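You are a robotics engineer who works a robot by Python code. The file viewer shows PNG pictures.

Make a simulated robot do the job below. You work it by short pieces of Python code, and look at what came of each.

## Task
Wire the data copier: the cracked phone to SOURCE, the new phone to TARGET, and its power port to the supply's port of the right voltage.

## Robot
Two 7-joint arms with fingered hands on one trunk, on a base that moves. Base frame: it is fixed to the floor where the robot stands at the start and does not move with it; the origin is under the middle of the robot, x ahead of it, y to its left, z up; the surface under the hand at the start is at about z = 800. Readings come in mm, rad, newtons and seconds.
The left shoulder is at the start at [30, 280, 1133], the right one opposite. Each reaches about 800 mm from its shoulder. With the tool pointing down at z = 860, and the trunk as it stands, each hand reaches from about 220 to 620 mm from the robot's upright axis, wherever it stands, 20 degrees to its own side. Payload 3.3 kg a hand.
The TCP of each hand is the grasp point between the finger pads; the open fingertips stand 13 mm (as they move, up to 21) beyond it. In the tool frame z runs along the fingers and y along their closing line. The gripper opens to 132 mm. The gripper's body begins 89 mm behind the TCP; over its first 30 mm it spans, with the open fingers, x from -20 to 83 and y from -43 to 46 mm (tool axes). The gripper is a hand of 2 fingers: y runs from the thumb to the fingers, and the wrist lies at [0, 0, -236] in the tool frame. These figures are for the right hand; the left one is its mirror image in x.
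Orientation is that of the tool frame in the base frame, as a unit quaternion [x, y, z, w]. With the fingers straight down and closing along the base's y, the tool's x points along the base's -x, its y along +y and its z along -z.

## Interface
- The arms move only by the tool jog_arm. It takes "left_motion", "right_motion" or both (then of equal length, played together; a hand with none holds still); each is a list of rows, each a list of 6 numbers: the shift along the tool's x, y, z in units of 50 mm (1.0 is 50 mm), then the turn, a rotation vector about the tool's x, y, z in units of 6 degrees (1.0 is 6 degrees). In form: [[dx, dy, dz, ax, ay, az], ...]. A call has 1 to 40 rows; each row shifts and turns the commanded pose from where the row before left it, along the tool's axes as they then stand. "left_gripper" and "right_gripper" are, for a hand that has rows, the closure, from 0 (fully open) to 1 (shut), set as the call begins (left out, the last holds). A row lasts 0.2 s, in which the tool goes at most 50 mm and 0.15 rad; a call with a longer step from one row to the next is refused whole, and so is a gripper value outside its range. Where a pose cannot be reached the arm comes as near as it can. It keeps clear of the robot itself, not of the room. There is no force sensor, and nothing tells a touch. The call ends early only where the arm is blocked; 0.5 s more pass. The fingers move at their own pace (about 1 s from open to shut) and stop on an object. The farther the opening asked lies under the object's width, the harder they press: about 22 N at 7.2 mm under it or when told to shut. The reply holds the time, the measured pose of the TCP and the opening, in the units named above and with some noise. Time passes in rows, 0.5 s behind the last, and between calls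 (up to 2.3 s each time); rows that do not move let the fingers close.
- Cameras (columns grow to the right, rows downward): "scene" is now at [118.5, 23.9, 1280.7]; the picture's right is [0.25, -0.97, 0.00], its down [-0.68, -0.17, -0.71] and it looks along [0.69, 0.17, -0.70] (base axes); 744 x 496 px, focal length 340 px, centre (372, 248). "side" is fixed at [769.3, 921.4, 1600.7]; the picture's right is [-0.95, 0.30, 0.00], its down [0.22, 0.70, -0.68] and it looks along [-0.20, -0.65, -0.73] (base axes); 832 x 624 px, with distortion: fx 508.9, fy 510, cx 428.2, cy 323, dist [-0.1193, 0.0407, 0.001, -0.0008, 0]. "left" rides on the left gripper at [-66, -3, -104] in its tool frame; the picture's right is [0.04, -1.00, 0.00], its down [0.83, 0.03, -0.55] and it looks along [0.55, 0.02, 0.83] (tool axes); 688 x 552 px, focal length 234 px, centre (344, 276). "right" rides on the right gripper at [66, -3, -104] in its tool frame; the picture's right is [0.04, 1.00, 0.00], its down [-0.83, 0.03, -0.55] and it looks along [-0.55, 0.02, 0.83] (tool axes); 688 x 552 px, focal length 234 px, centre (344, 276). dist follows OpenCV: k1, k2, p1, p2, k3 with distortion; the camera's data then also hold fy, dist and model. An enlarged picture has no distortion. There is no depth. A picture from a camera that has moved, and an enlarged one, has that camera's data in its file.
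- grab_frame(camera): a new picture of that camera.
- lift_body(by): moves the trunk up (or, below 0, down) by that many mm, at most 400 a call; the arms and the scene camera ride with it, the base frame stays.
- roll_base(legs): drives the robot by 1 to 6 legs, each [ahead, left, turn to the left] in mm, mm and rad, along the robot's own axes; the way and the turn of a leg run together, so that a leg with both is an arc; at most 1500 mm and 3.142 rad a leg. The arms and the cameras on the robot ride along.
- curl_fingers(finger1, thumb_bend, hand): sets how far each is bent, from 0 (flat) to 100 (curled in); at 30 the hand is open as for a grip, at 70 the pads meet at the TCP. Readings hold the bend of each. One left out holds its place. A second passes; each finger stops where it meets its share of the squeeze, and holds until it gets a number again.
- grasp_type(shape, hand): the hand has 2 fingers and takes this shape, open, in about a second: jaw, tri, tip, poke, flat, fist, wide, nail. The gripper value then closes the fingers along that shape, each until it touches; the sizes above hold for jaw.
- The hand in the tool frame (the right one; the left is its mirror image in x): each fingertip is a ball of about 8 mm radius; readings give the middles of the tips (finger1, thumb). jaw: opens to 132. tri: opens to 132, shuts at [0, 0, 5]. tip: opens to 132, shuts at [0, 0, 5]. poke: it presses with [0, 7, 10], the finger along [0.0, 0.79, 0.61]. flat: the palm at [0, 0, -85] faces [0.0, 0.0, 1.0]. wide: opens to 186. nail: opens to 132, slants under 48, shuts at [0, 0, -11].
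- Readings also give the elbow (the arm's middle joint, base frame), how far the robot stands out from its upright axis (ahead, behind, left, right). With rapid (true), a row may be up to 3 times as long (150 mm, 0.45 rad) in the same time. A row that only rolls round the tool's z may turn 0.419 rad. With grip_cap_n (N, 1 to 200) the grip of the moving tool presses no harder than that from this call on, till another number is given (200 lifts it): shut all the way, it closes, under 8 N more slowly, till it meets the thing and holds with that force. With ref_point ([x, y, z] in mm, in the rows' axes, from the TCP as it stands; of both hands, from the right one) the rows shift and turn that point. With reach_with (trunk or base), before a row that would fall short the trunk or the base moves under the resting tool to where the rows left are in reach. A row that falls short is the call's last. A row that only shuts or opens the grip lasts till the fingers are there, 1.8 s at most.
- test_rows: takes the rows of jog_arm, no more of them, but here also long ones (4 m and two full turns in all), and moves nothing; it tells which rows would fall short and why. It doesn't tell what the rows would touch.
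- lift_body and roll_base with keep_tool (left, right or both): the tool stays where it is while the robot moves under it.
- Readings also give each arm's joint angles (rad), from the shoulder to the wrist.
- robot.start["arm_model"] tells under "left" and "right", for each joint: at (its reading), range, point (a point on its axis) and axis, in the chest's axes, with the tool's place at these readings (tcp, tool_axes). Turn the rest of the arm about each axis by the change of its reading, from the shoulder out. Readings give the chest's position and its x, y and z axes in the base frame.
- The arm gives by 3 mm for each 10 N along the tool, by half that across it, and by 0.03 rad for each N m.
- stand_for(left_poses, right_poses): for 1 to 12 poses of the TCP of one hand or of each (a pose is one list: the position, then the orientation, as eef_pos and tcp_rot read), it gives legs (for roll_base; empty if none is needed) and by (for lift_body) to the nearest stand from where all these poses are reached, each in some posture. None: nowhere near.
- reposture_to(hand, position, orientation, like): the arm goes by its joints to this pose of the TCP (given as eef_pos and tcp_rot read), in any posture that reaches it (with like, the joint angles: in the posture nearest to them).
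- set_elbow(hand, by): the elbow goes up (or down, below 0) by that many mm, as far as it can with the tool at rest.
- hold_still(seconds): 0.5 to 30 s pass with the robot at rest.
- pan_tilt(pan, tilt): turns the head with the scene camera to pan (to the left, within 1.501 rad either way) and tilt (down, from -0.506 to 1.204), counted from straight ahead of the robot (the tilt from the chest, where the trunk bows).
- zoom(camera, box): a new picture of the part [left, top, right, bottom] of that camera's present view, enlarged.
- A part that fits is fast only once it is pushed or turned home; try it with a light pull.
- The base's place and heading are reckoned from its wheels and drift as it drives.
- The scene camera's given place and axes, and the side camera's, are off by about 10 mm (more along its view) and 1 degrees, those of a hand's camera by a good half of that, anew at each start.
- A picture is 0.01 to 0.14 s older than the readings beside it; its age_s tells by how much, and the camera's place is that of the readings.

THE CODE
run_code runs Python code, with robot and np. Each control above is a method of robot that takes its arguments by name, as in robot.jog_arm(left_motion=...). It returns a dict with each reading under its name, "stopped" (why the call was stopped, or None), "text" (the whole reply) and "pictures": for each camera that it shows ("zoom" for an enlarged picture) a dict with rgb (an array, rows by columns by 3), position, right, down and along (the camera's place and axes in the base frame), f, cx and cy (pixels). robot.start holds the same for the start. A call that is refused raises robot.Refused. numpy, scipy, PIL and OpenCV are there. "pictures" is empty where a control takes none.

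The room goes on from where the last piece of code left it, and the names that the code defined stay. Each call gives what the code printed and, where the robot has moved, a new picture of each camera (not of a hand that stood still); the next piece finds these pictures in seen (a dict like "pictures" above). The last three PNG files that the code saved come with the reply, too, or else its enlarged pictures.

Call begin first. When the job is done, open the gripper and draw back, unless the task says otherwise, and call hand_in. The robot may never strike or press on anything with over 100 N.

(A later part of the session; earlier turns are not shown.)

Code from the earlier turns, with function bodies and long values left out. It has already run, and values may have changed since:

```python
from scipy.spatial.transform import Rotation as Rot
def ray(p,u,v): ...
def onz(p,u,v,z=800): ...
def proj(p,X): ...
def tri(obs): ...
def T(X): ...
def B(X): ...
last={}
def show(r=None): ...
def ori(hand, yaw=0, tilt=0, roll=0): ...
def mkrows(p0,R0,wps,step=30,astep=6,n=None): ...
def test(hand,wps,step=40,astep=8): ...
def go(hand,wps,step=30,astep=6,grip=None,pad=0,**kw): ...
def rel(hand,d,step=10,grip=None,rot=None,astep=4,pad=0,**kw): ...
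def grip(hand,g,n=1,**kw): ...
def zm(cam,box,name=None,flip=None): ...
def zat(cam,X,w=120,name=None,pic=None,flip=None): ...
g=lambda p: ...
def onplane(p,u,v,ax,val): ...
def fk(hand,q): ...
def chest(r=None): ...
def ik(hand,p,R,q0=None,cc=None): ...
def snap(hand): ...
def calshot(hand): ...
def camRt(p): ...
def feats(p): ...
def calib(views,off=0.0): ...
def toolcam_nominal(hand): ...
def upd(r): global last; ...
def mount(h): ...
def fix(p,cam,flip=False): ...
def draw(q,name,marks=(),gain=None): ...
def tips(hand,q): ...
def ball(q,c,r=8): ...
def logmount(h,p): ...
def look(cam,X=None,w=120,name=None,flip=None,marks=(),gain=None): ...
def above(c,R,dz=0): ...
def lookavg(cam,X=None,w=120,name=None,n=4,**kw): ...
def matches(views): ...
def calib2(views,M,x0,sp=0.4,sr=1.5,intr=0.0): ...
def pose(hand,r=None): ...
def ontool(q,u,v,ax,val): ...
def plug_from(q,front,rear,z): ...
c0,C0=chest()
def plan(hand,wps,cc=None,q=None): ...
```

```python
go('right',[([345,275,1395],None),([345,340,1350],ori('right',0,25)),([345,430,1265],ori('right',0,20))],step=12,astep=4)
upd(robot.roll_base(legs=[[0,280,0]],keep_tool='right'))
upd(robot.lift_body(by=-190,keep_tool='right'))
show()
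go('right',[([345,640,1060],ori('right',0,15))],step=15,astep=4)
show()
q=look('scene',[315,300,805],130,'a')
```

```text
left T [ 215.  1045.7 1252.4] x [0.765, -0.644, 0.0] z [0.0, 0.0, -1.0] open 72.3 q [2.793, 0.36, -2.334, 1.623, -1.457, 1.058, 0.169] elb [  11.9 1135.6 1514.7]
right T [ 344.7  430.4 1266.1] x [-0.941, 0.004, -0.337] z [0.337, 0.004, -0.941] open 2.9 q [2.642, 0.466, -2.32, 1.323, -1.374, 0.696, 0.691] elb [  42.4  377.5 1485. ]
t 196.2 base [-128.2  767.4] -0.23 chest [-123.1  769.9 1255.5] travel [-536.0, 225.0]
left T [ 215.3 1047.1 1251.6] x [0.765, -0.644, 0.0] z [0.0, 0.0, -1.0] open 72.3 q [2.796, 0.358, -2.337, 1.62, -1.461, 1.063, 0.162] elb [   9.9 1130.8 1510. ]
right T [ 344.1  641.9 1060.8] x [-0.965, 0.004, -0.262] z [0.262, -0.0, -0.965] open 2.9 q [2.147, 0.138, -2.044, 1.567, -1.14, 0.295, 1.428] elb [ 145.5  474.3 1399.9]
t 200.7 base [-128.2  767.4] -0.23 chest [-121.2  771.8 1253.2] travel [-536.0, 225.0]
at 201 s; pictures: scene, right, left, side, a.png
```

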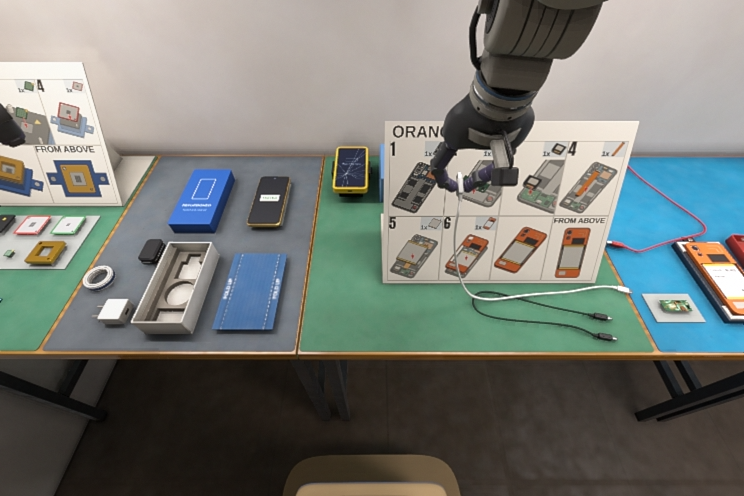

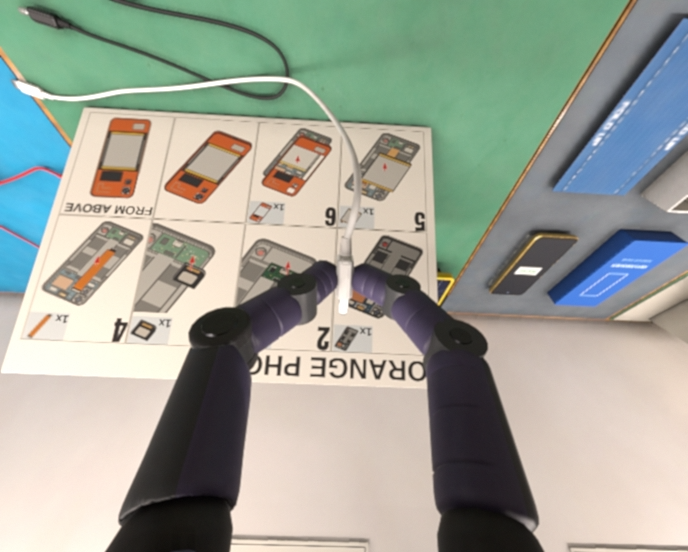

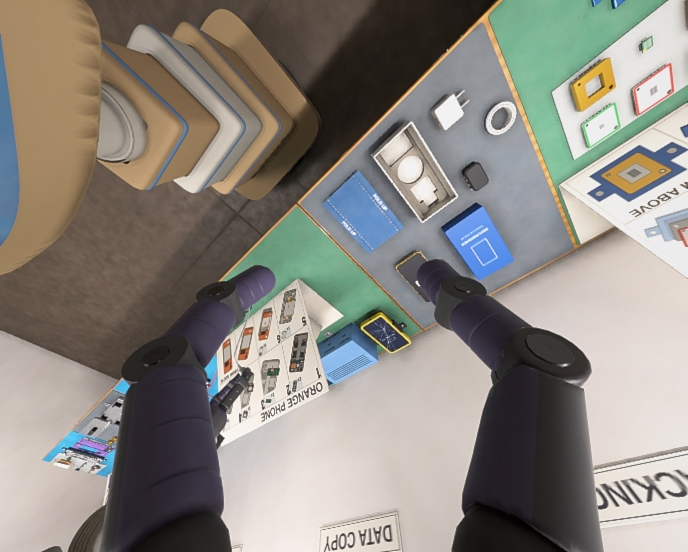

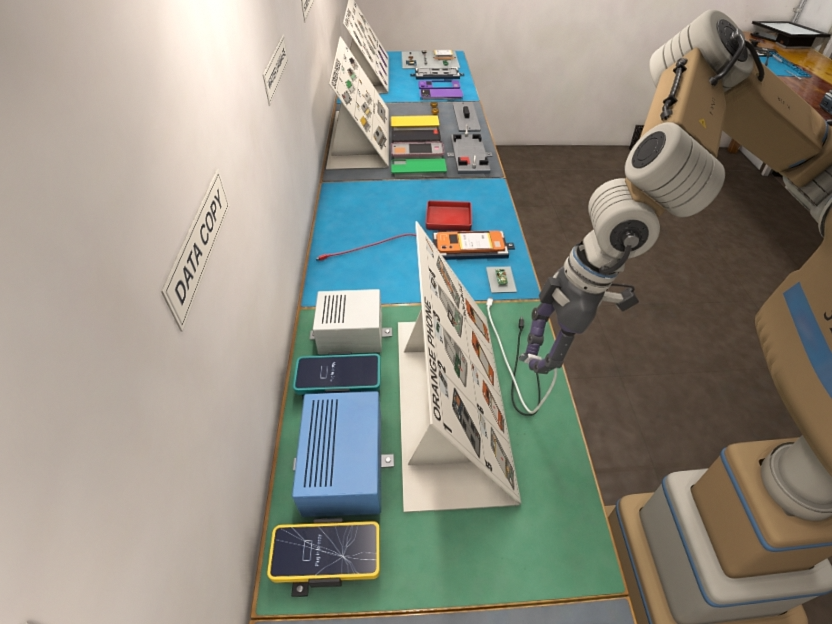

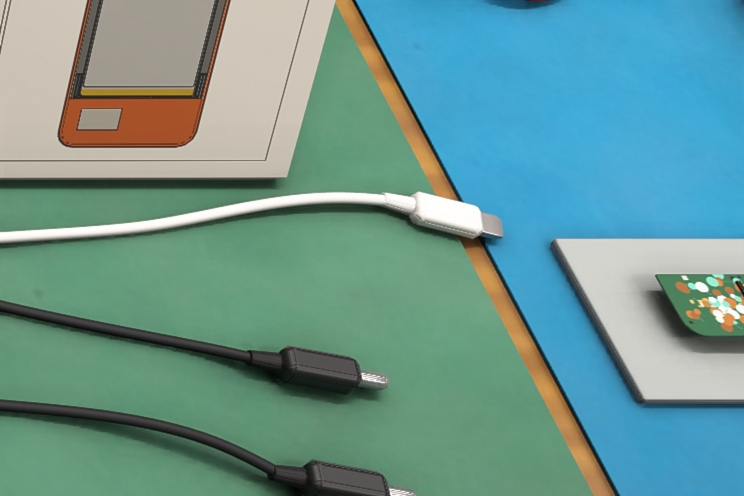

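```python
upd(robot.roll_base(legs=[[0,250,0]],keep_tool='right'))
upd(robot.lift_body(by=-70,keep_tool='right'))
R1=Rot.from_euler('y',-42,degrees=True).as_matrix()@ori('right',85,0)
c=np.array([305,852,819.5])
go('right',[([335,760,940],ori('right',55,10)),(above(c,R1,35)+[0,-15,0],R1),(above(c,R1),R1)],step=12,astep=4)
show()
q=look('scene',c,100,'a')
grip('right',0.9,n=3)
rel('right',[0,0,4],grip=0.82)
go('right',[(above(c,R1,50),R1),(above(c,R1,80),ori('right',85,0))],step=15)
q=look('right',c-[0,0,15],150,'b')
q=look('scene',c-[0,0,15],70,'c')
```

```text
left T [ 217.1 1295.1 1181.5] x [0.765, -0.644, 0.0] z [0.0, 0.0, -1.0] open 72.3 q [2.819, 0.363, -2.334, 1.634, -1.459, 1.065, 0.169] elb [  12.9 1380.9 1439.3]
right T [299.9 853.5 822.4] x [-0.06, -0.997, -0.055] z [0.665, 0.001, -0.747] open 2.9 q [1.693, 0.119, -2.271, 2.066, -1.196, -0.915, 0.515] elb [ 188.3  727.9 1192.5]
t 215.4 base [-132.6 1016.9] -0.0 chest [-118.7 1020.6 1182.6] travel [-465.0, 296.0]
at 220 s; pictures: scene, right, left, side, a.png, b.png, c.png
```

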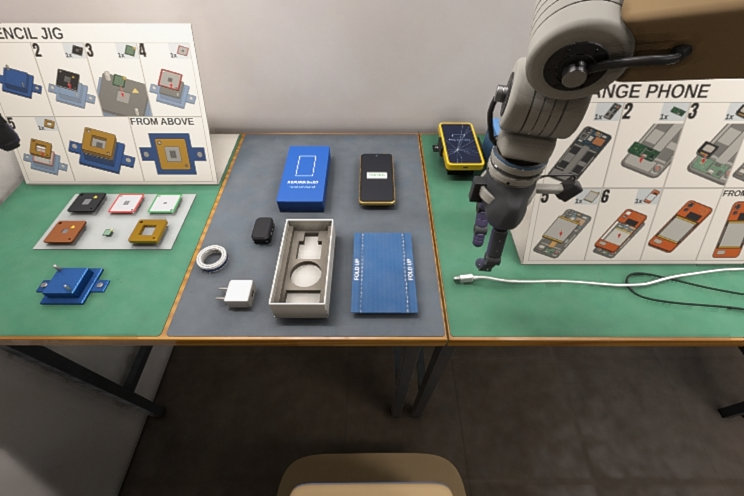

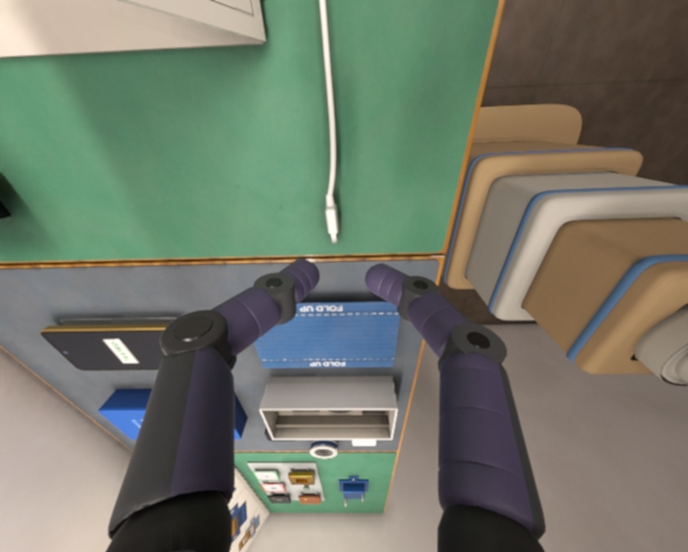

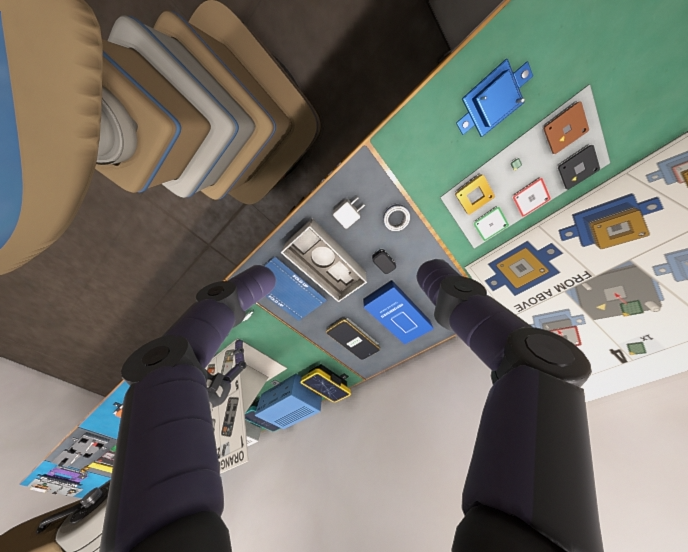

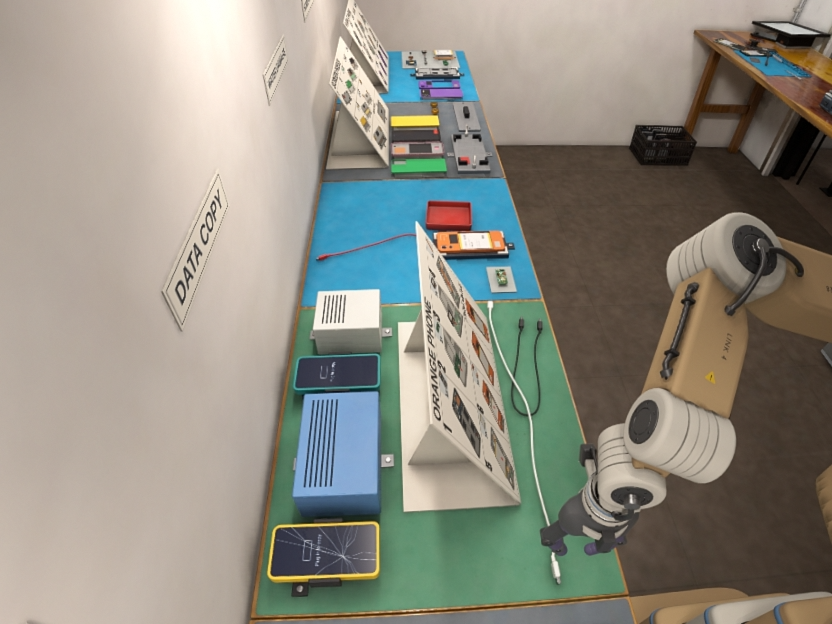

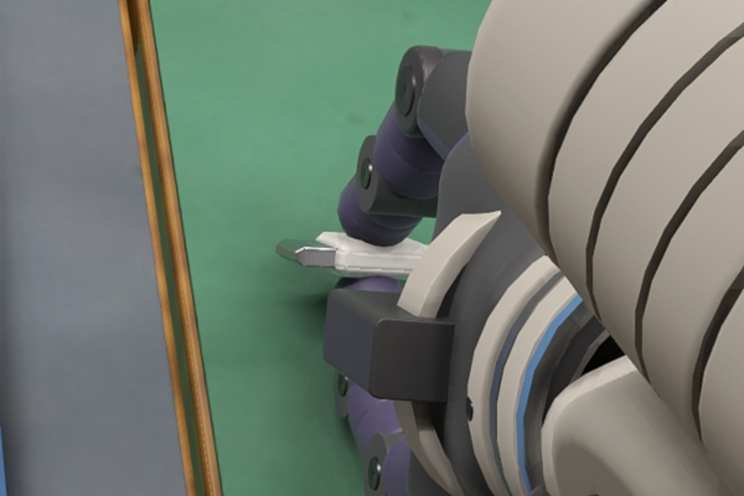

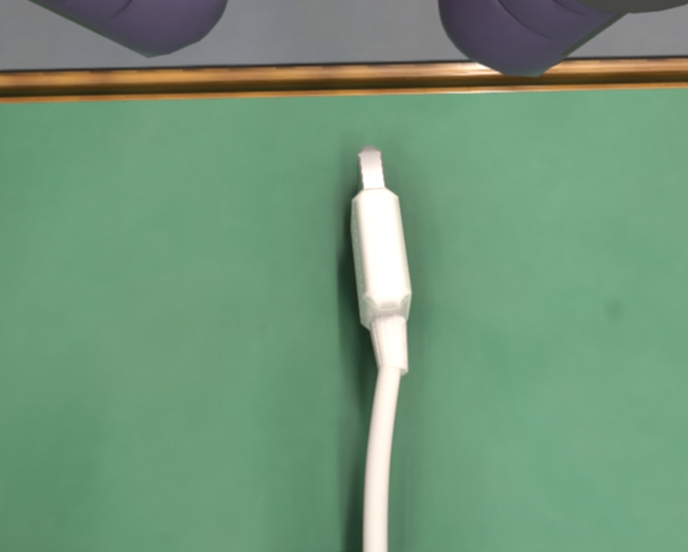

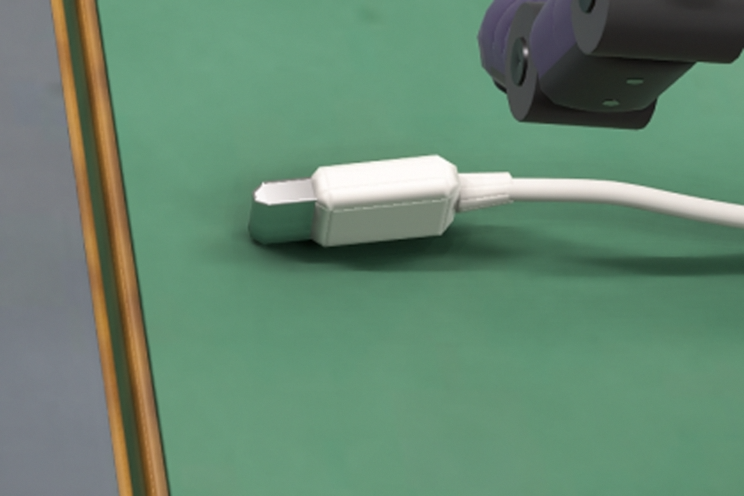

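```python
go('right',[([300,780,1000],ori('right',45,0))],step=30)
upd(robot.roll_base(legs=[[0,-560,0]]))
show()
q=look('scene',[318,290,805],80,'a')
q=look('side',[318,290,805],90,'b')
q=look('side',[305,830,805],140,'c')
```

```text
left T [ 218.   741.9 1181.8] x [0.765, -0.644, 0.0] z [0.0, 0.0, -1.0] open 72.3 q [2.82, 0.361, -2.335, 1.632, -1.461, 1.066, 0.168] elb [  13.3  829.  1438. ]
right T [ 299.7  225.6 1002. ] x [-0.71, -0.704, -0.002] z [0.002, 0.001, -1.0] open 21.9 q [2.232, 0.401, -2.131, 1.618, -1.258, 0.557, 0.354] elb [ 130.4   93.6 1335.3]
t 225.2 base [-127.6  463.9] -0.4 chest [-116.8  466.3 1182.7] travel [-465.0, 296.0]
at 225 s; pictures: scene, right, left, side, a.png, b.png, c.png
```

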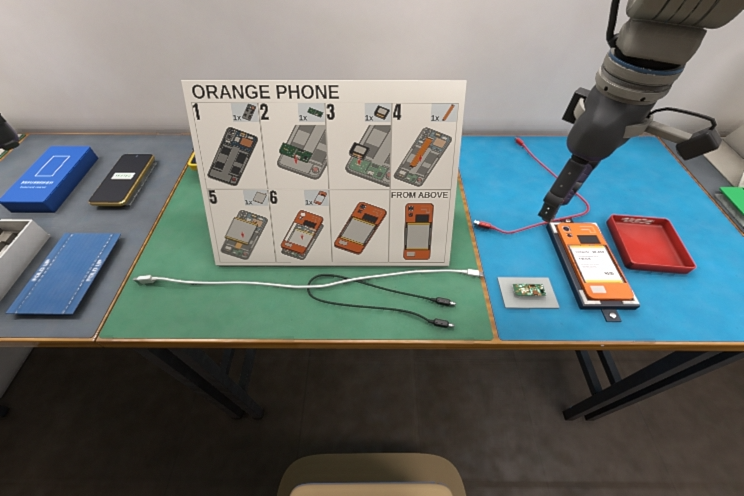

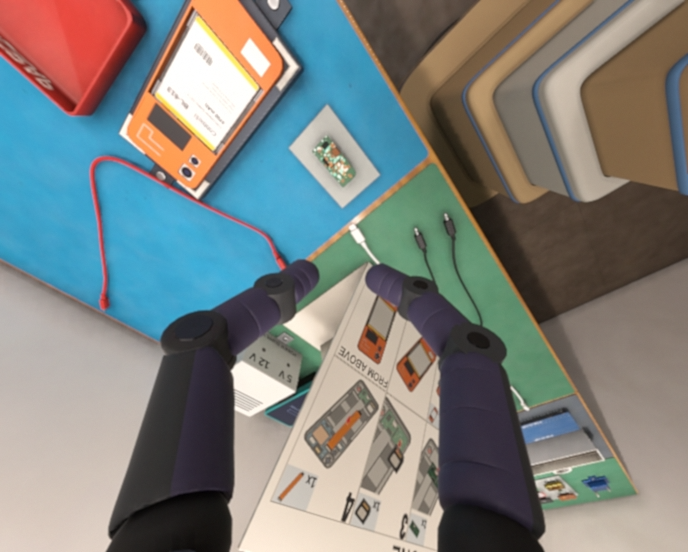

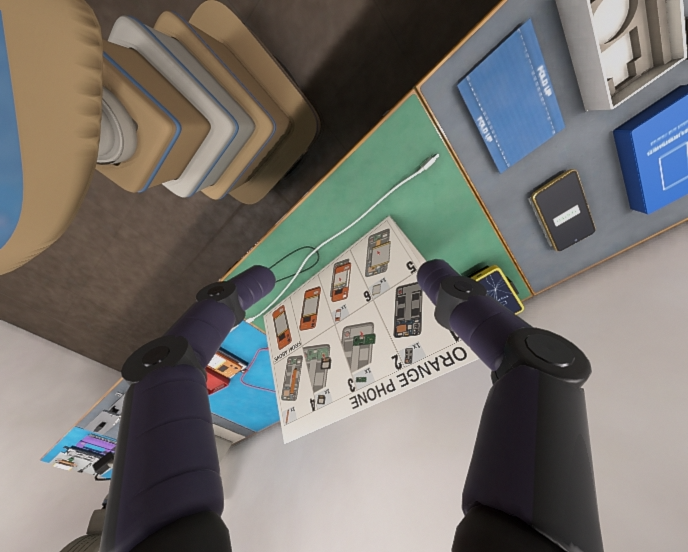

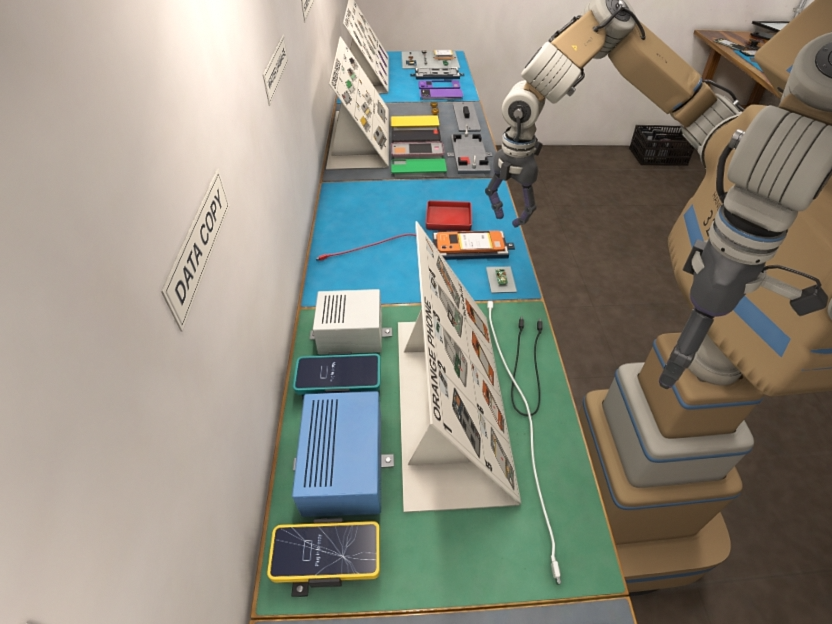

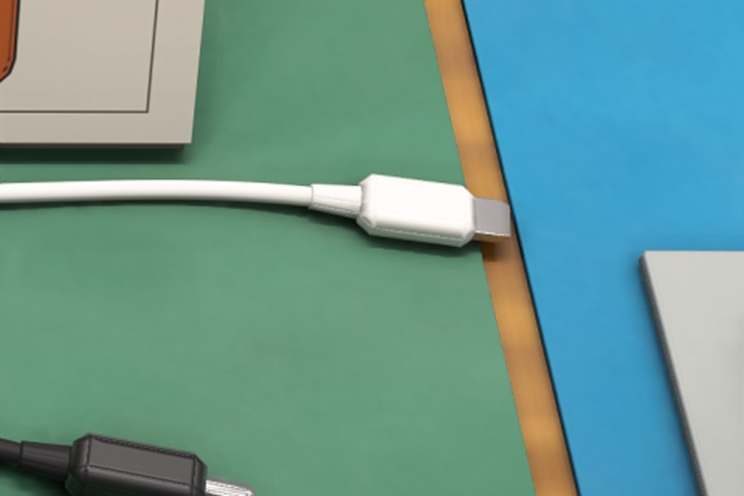

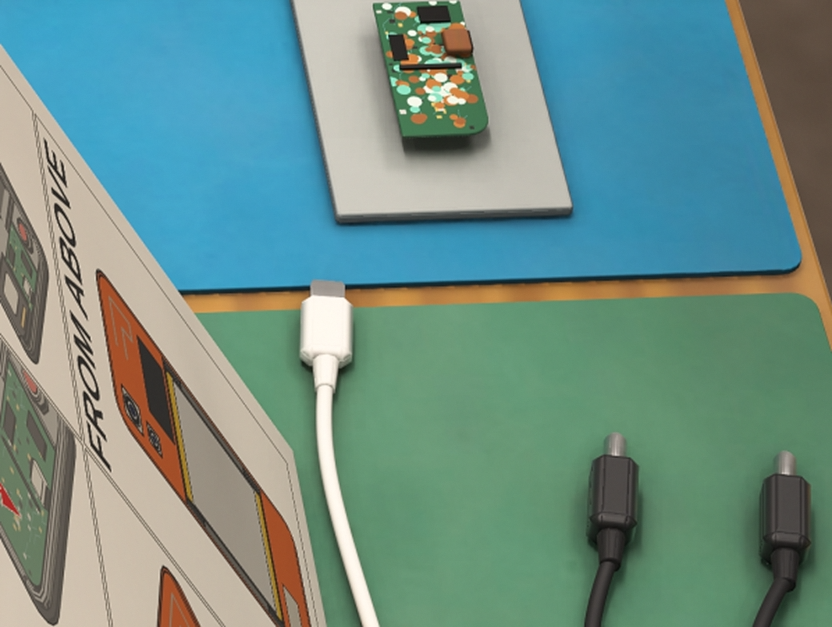

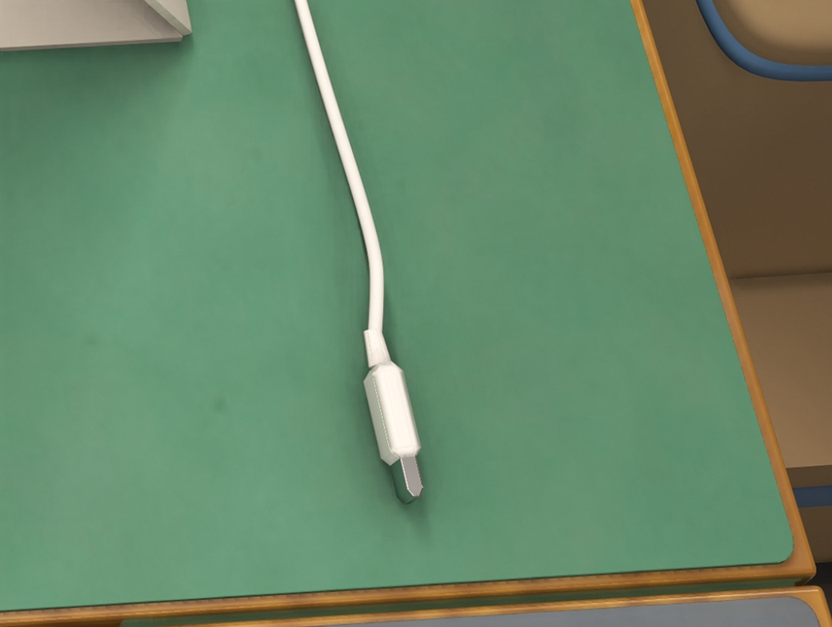

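```python
upd(robot.roll_base(legs=[[0,-60,0],[150,0,0]]))
go('right',[([425,225,870],ori('right',65,0))],step=30,grip=0.7)
A=look('right',[432,245,808],150,'a')
go('right',[([375,240,860],ori('right',40,0))],step=30)
Bq=look('right',[432,245,808],150,'b')
show()
```

```text
left T [ 366.8  681.3 1181.8] x [0.764, -0.646, -0.001] z [0.0, 0.002, -1.0] open 72.3 q [2.826, 0.354, -2.342, 1.621, -1.466, 1.075, 0.155] elb [ 159.9  769.5 1435.7]
right T [375.6 239.5 860.2] x [-0.769, -0.639, -0.0] z [-0.001, 0.002, -1.0] open 37.4 q [1.895, 0.304, -2.051, 1.918, -1.112, 0.134, 0.881] elb [ 321.8   59.4 1251.9]
t 231.0 base [ 20.9 405.3] -0.12 chest [  31.6  405.7 1180.8] travel [-465.0, 296.0]
at 231 s; pictures: scene, right, left, side, a.png, b.png
```

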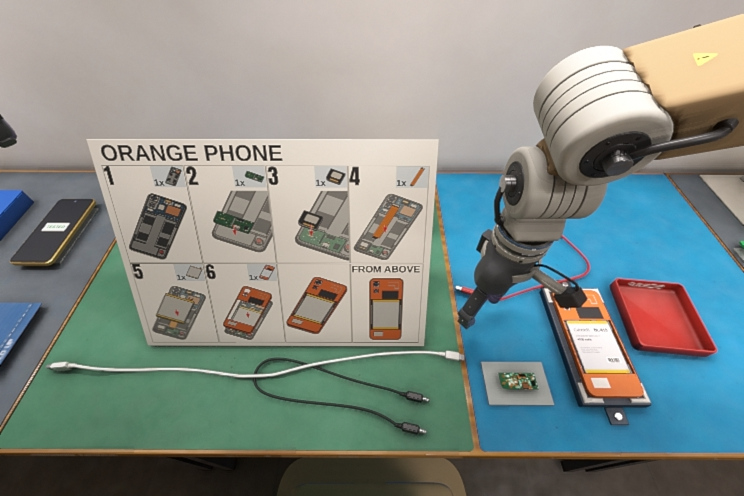

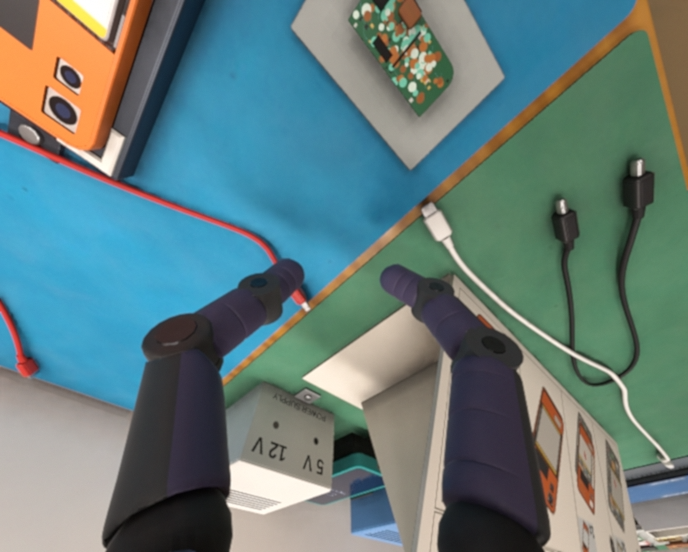

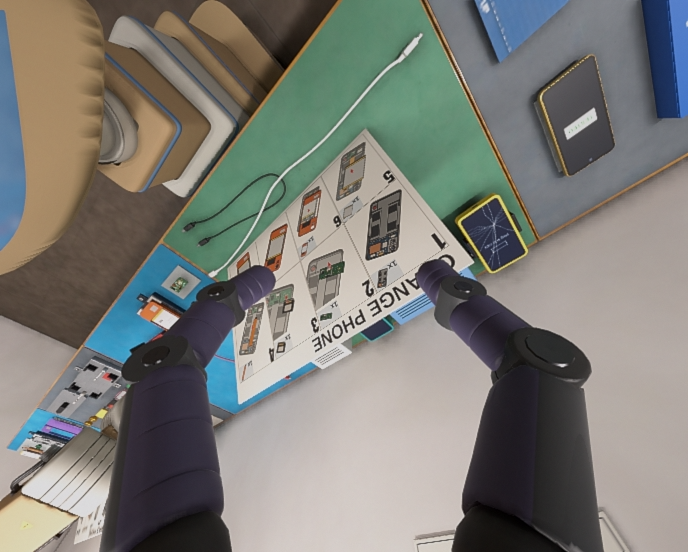

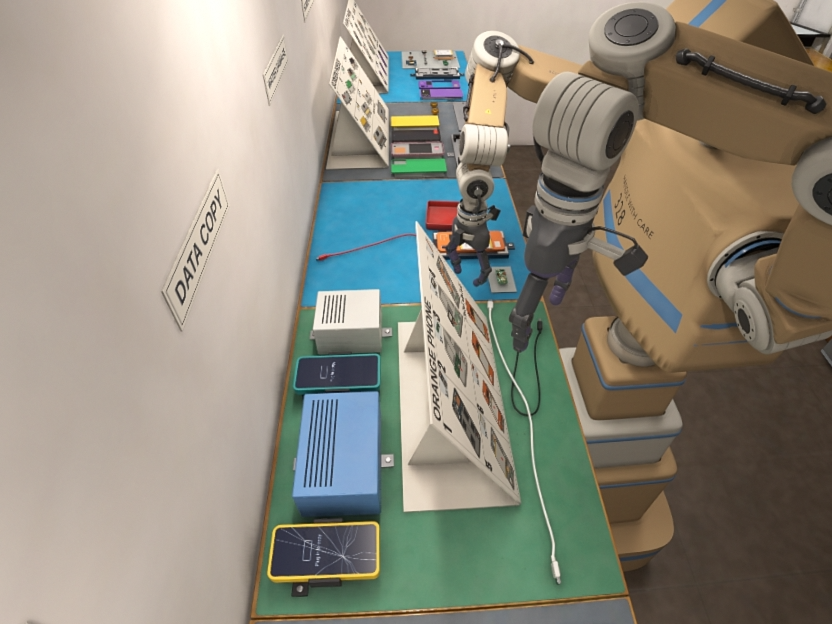

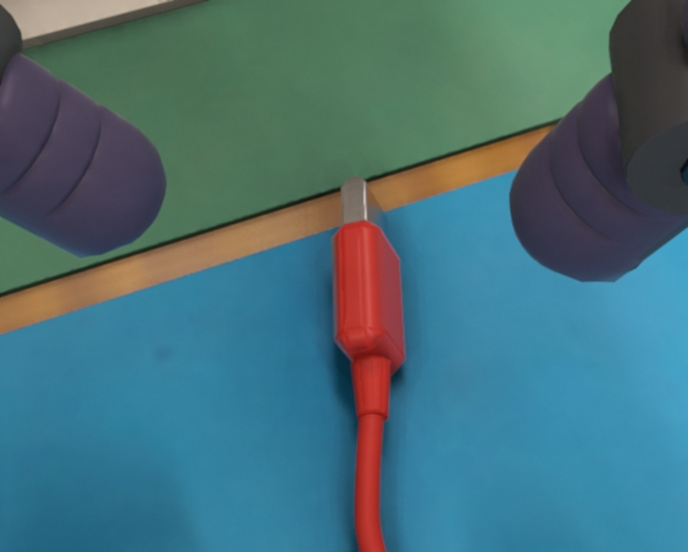

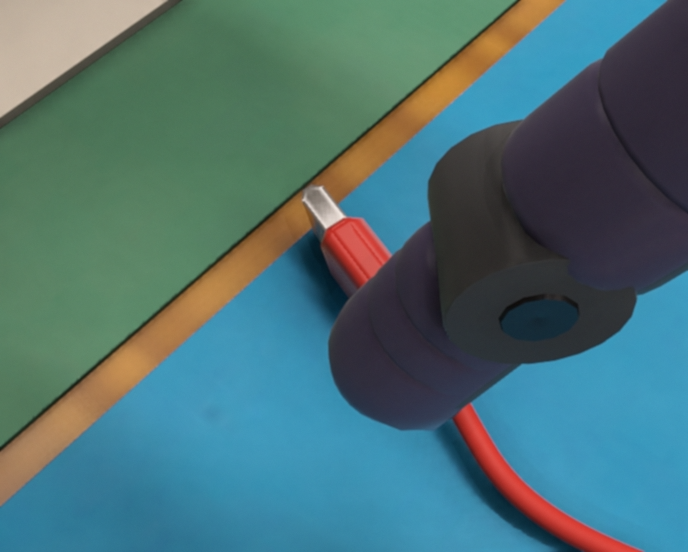

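```python
c,yw=plug_from(A,(368,240),(370,352),810.5)
def dirv(a): return np.array([np.cos(np.radians(a)),np.sin(np.radians(a)),0.])
def tipover(hand,c,pushdir,handyaw,zs=813.5,ze=818.0,dist=11):
    n=dirv(pushdir); R=ori(hand,handyaw,0); c=np.array(c,float)
    s=c-17*n; s[2]=zs
    go(hand,[(above(s,R,30),R)],step=25,astep=8,grip=1.0,grip_cap_n=6)
    go(hand,[(above(s,R),R)],step=8)
    m=c-5*n; m[2]=zs+0.5
    e=c+dist*n; e[2]=ze
    go(hand,[(above(m,R),R),(above(e,R),R)],step=2.5)
    q=look(hand,c,170,'a')
    go(hand,[(above(e,R,35),R)],step=10)
tipover('right',c,yw+90,yw+90)
q=look('right',c+10*dirv(yw+90),150,'b')
q=look('scene',c+10*dirv(yw+90),70,'c')
```

```text
front [437.9 248.7 810.5] rear [430.  229.4 810.5] len 20.9 yaw 67.8
at 241 s; pictures: scene, right, side, a.png, b.png, c.png
```

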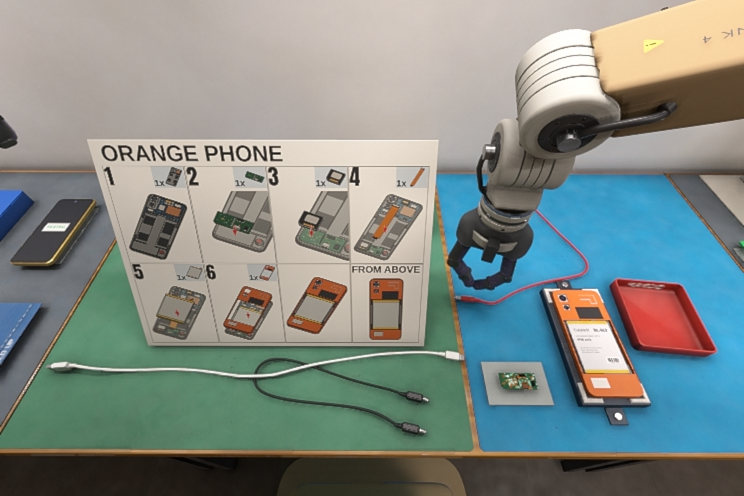

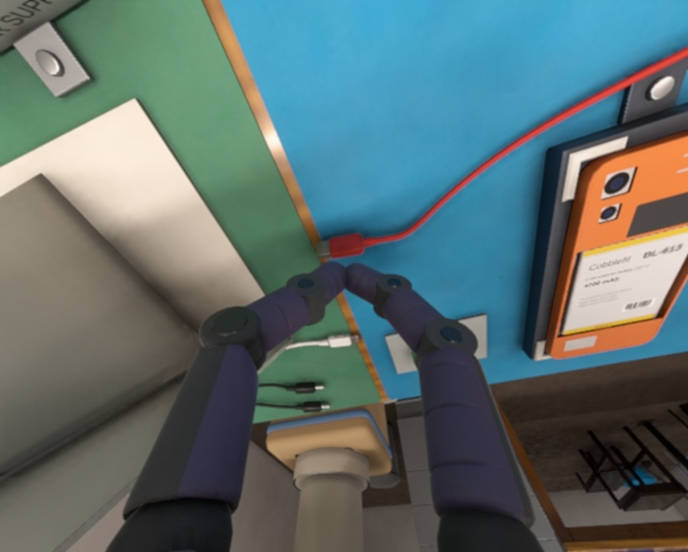

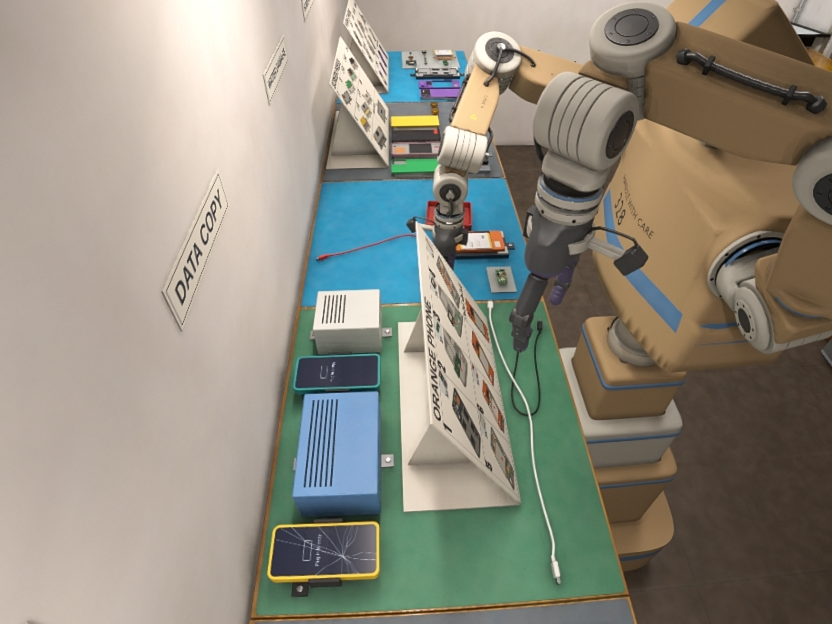

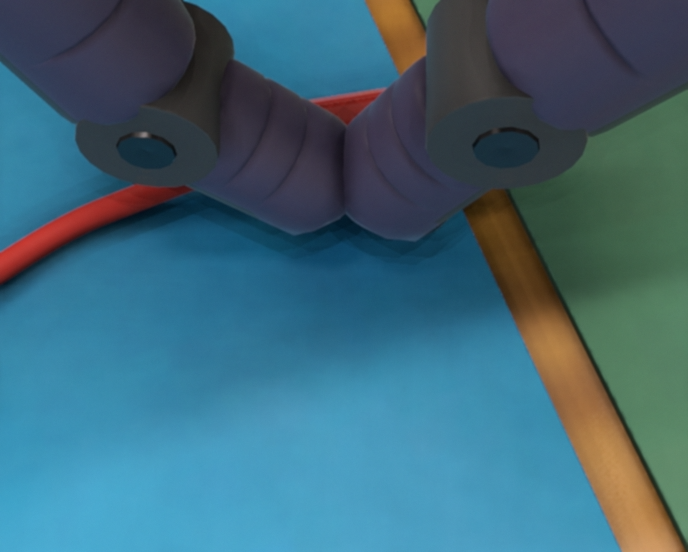

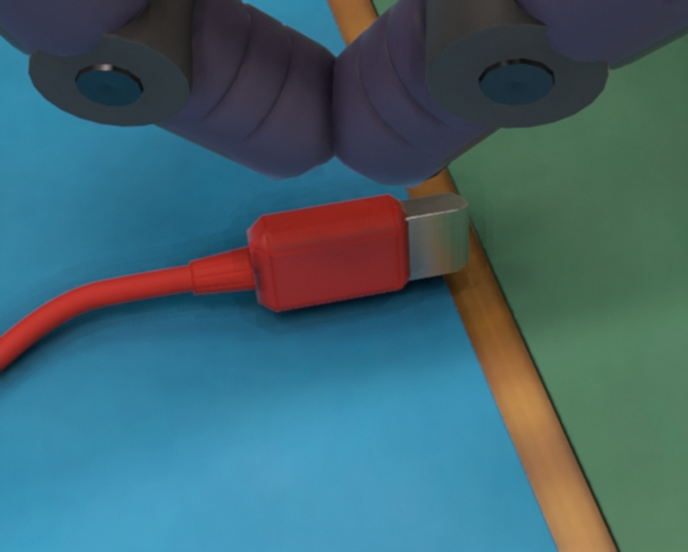

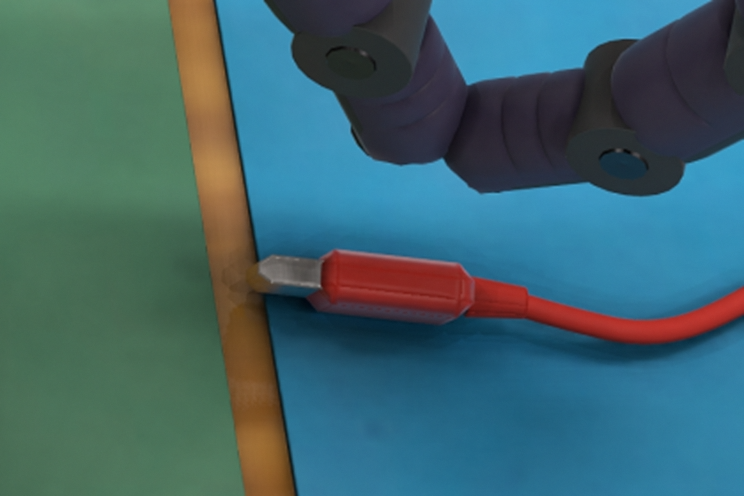

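```python
q=look('right',[425,242,808],150)
draw(q,'a')
c,yw=plug_from(q,(402,243),(256,262),809.5) if False else (None,None)
go('right',[([420,235,860],ori('right',75,0))],step=30,astep=8,grip=0.75)
A=look('right',[425,242,808],150,'a')
```

```text
at 244 s; pictures: scene, right, side, a.png
```

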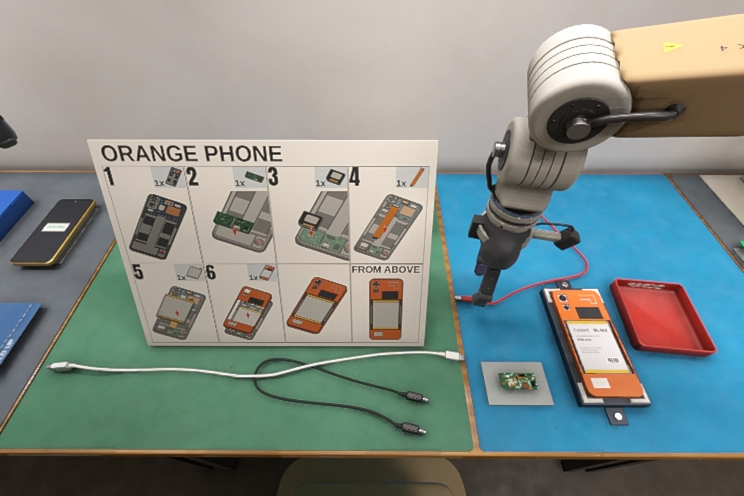

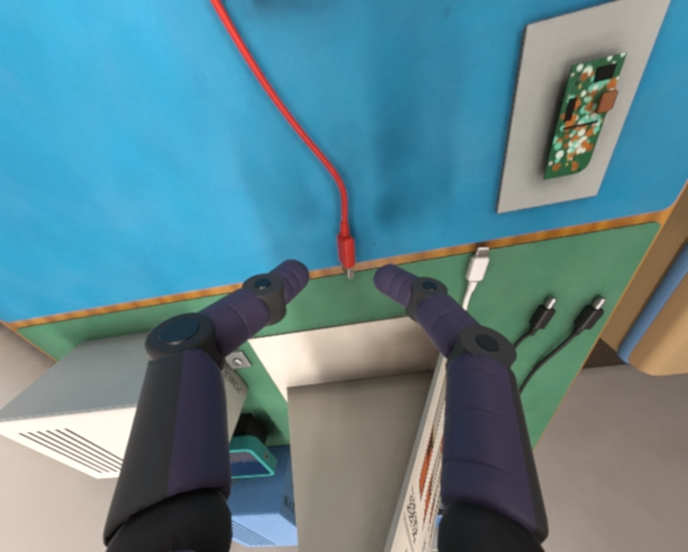

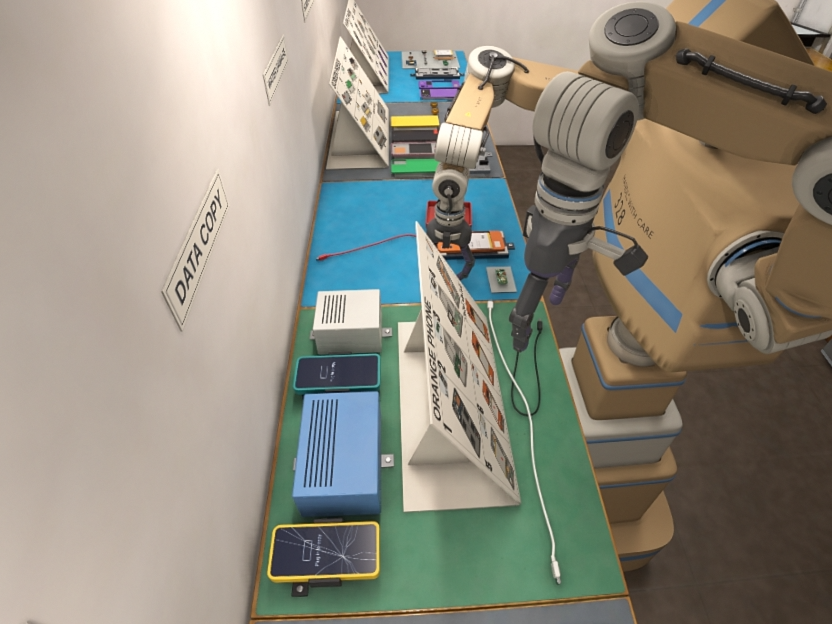

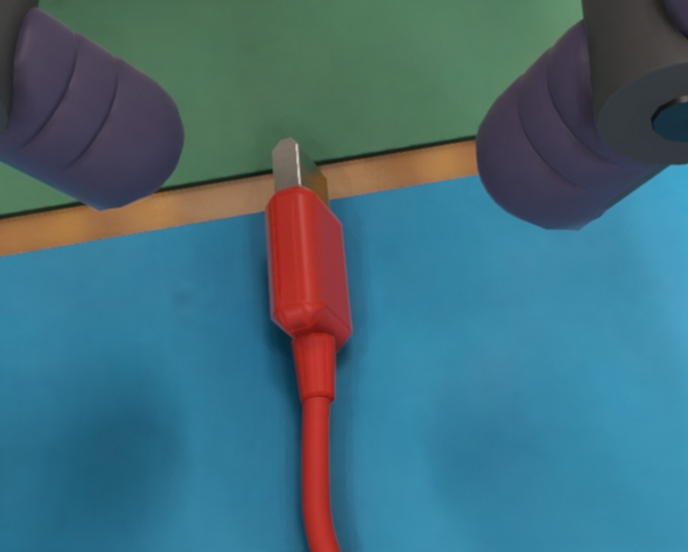

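```python
c,yw=plug_from(A,(303,208),(312,330),810)
def pick_edge(hand,c,R,opening=0.83,cap=6,lift=24):
    c=np.array(c,float)
    go(hand,[(above(c,R,18),R)],grip=opening,step=15)
    go(hand,[(above(c,R),R)],step=6)
    q=look(hand,c,150,'a')
    grip(hand,1.0,n=6,grip_cap_n=cap)
    print(last[hand+'_opening'],last[hand+'_fingertips'])
    rel(hand,[0,0,lift],step=6)
    q=look(hand,pose(hand)[0],150,'b');print(last[hand+'_opening'])
    return q
c[2]=811
q=pick_edge('right',c,ori('right',yw,0))
```

```text
front [421.1 254.2 810. ] rear [418.  233.3 810. ] len 21.1 yaw 81.6
5.3 [[0.3, 8.4, 5.3], [-0.7, -11.3, 3.4]]
5.3
at 249 s; pictures: scene, right, side, a.png, b.png
```

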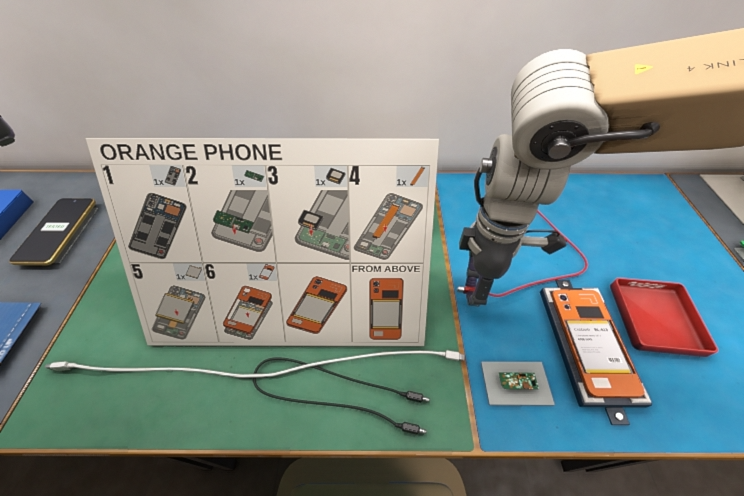

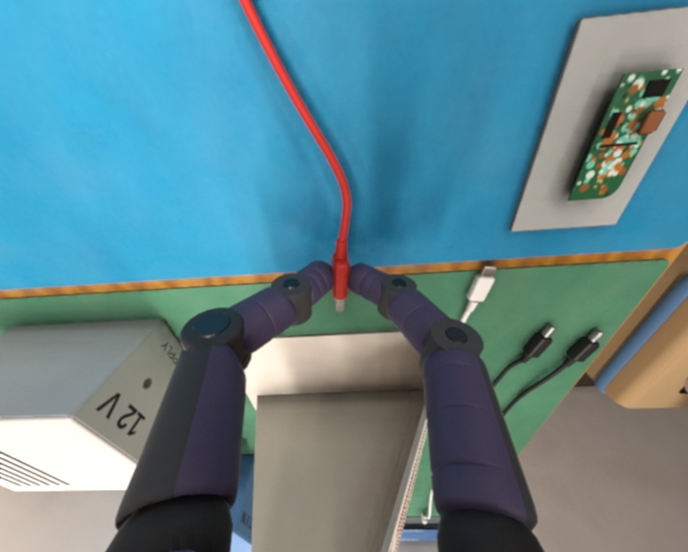

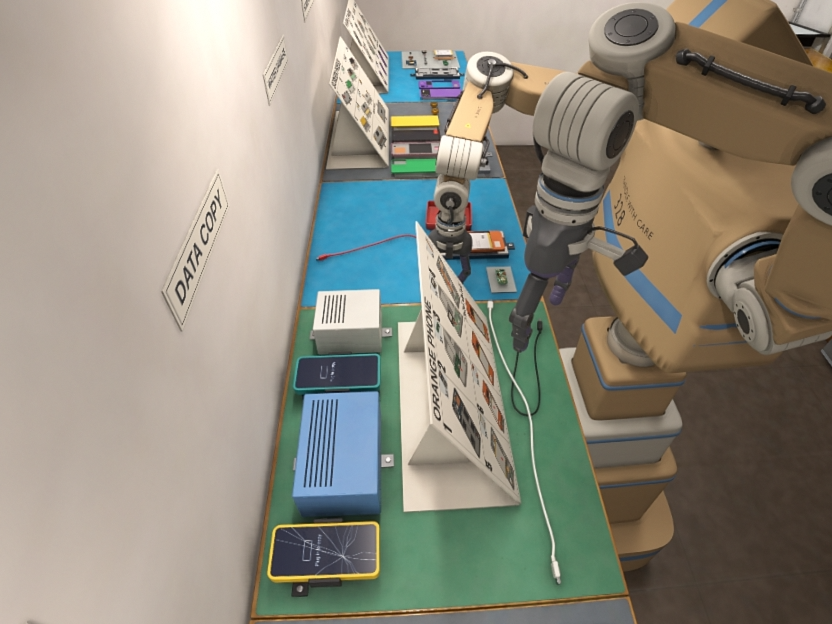

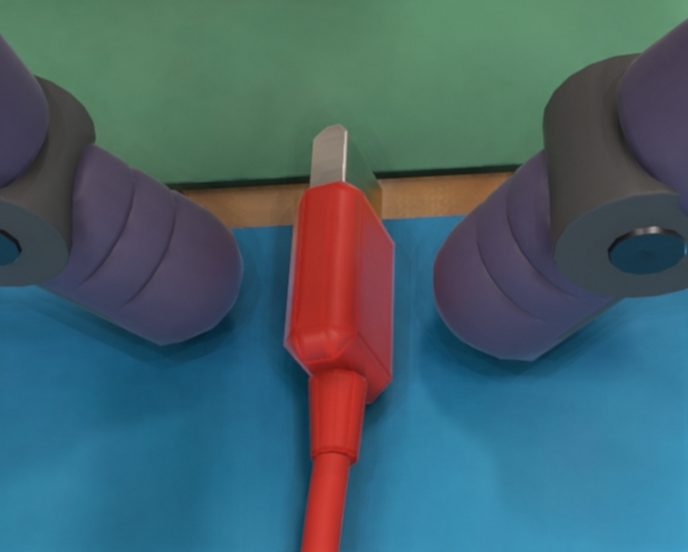

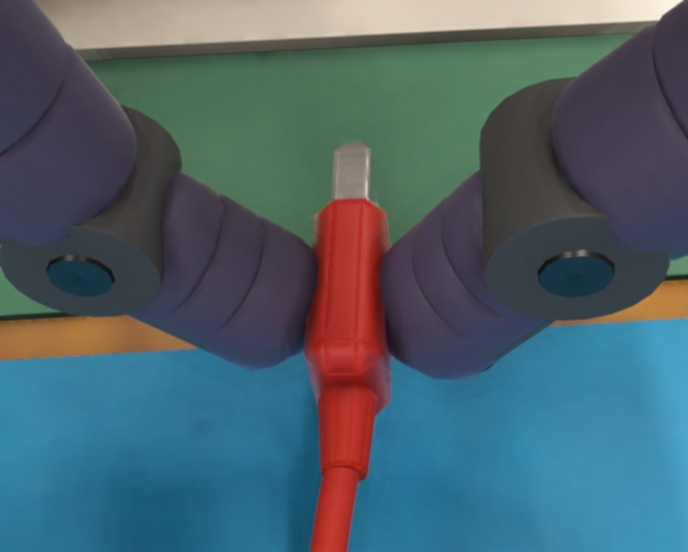

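```python
go('right',[([470,170,950],ori('right',85,10)),([480,130,1120],ori('right',90,25))],step=20)
upd(robot.lift_body(by=250))
show()
go('right',[([470,150,1400],ori('right',90,35)),([370,215,1400],ori('right',90,35))],step=15)
upd(robot.hold_still(seconds=2))
show()
q=look('scene',[370,180,860],120,'a')
q2=look('side',[370,180,860],120,'b')
```

```text
left T [ 367.6  678.6 1431.3] x [0.764, -0.646, -0.001] z [0.0, 0.002, -1.0] open 72.3 q [2.782, 0.339, -2.354, 1.595, -1.463, 1.075, 0.14] elb [ 163.2  760.8 1685.7]
right T [ 478.3  129.3 1369.5] x [-0.007, -0.905, -0.425] z [0.003, 0.425, -0.905] open 4.4 q [2.375, 0.48, -2.368, 1.152, -1.204, 1.143, -0.871] elb [ 237.5    7.6 1611. ]
t 256.5 base [ 20.9 405.3] -0.12 chest [  25.8  404.8 1431. ] travel [-715.0, 46.0]
left T [ 368.1  679.2 1431. ] x [0.764, -0.646, -0.001] z [0.0, 0.002, -1.0] open 72.3 q [2.782, 0.339, -2.356, 1.592, -1.463, 1.077, 0.136] elb [ 163.2  760.8 1685.7]
right T [ 368.9  217.3 1398.4] x [0.001, -0.819, -0.573] z [-0.001, 0.573, -0.819] open 4.3 q [2.334, 0.874, -1.737, 1.859, -1.161, 0.864, -0.232] elb [ 194.2  -82.6 1572.2]
t 262.1 base [ 20.9 405.3] -0.12 chest [  25.8  404.2 1430.8] travel [-715.0, 46.0]
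at 263 s; pictures: scene, right, left, side, a.png, b.png
```

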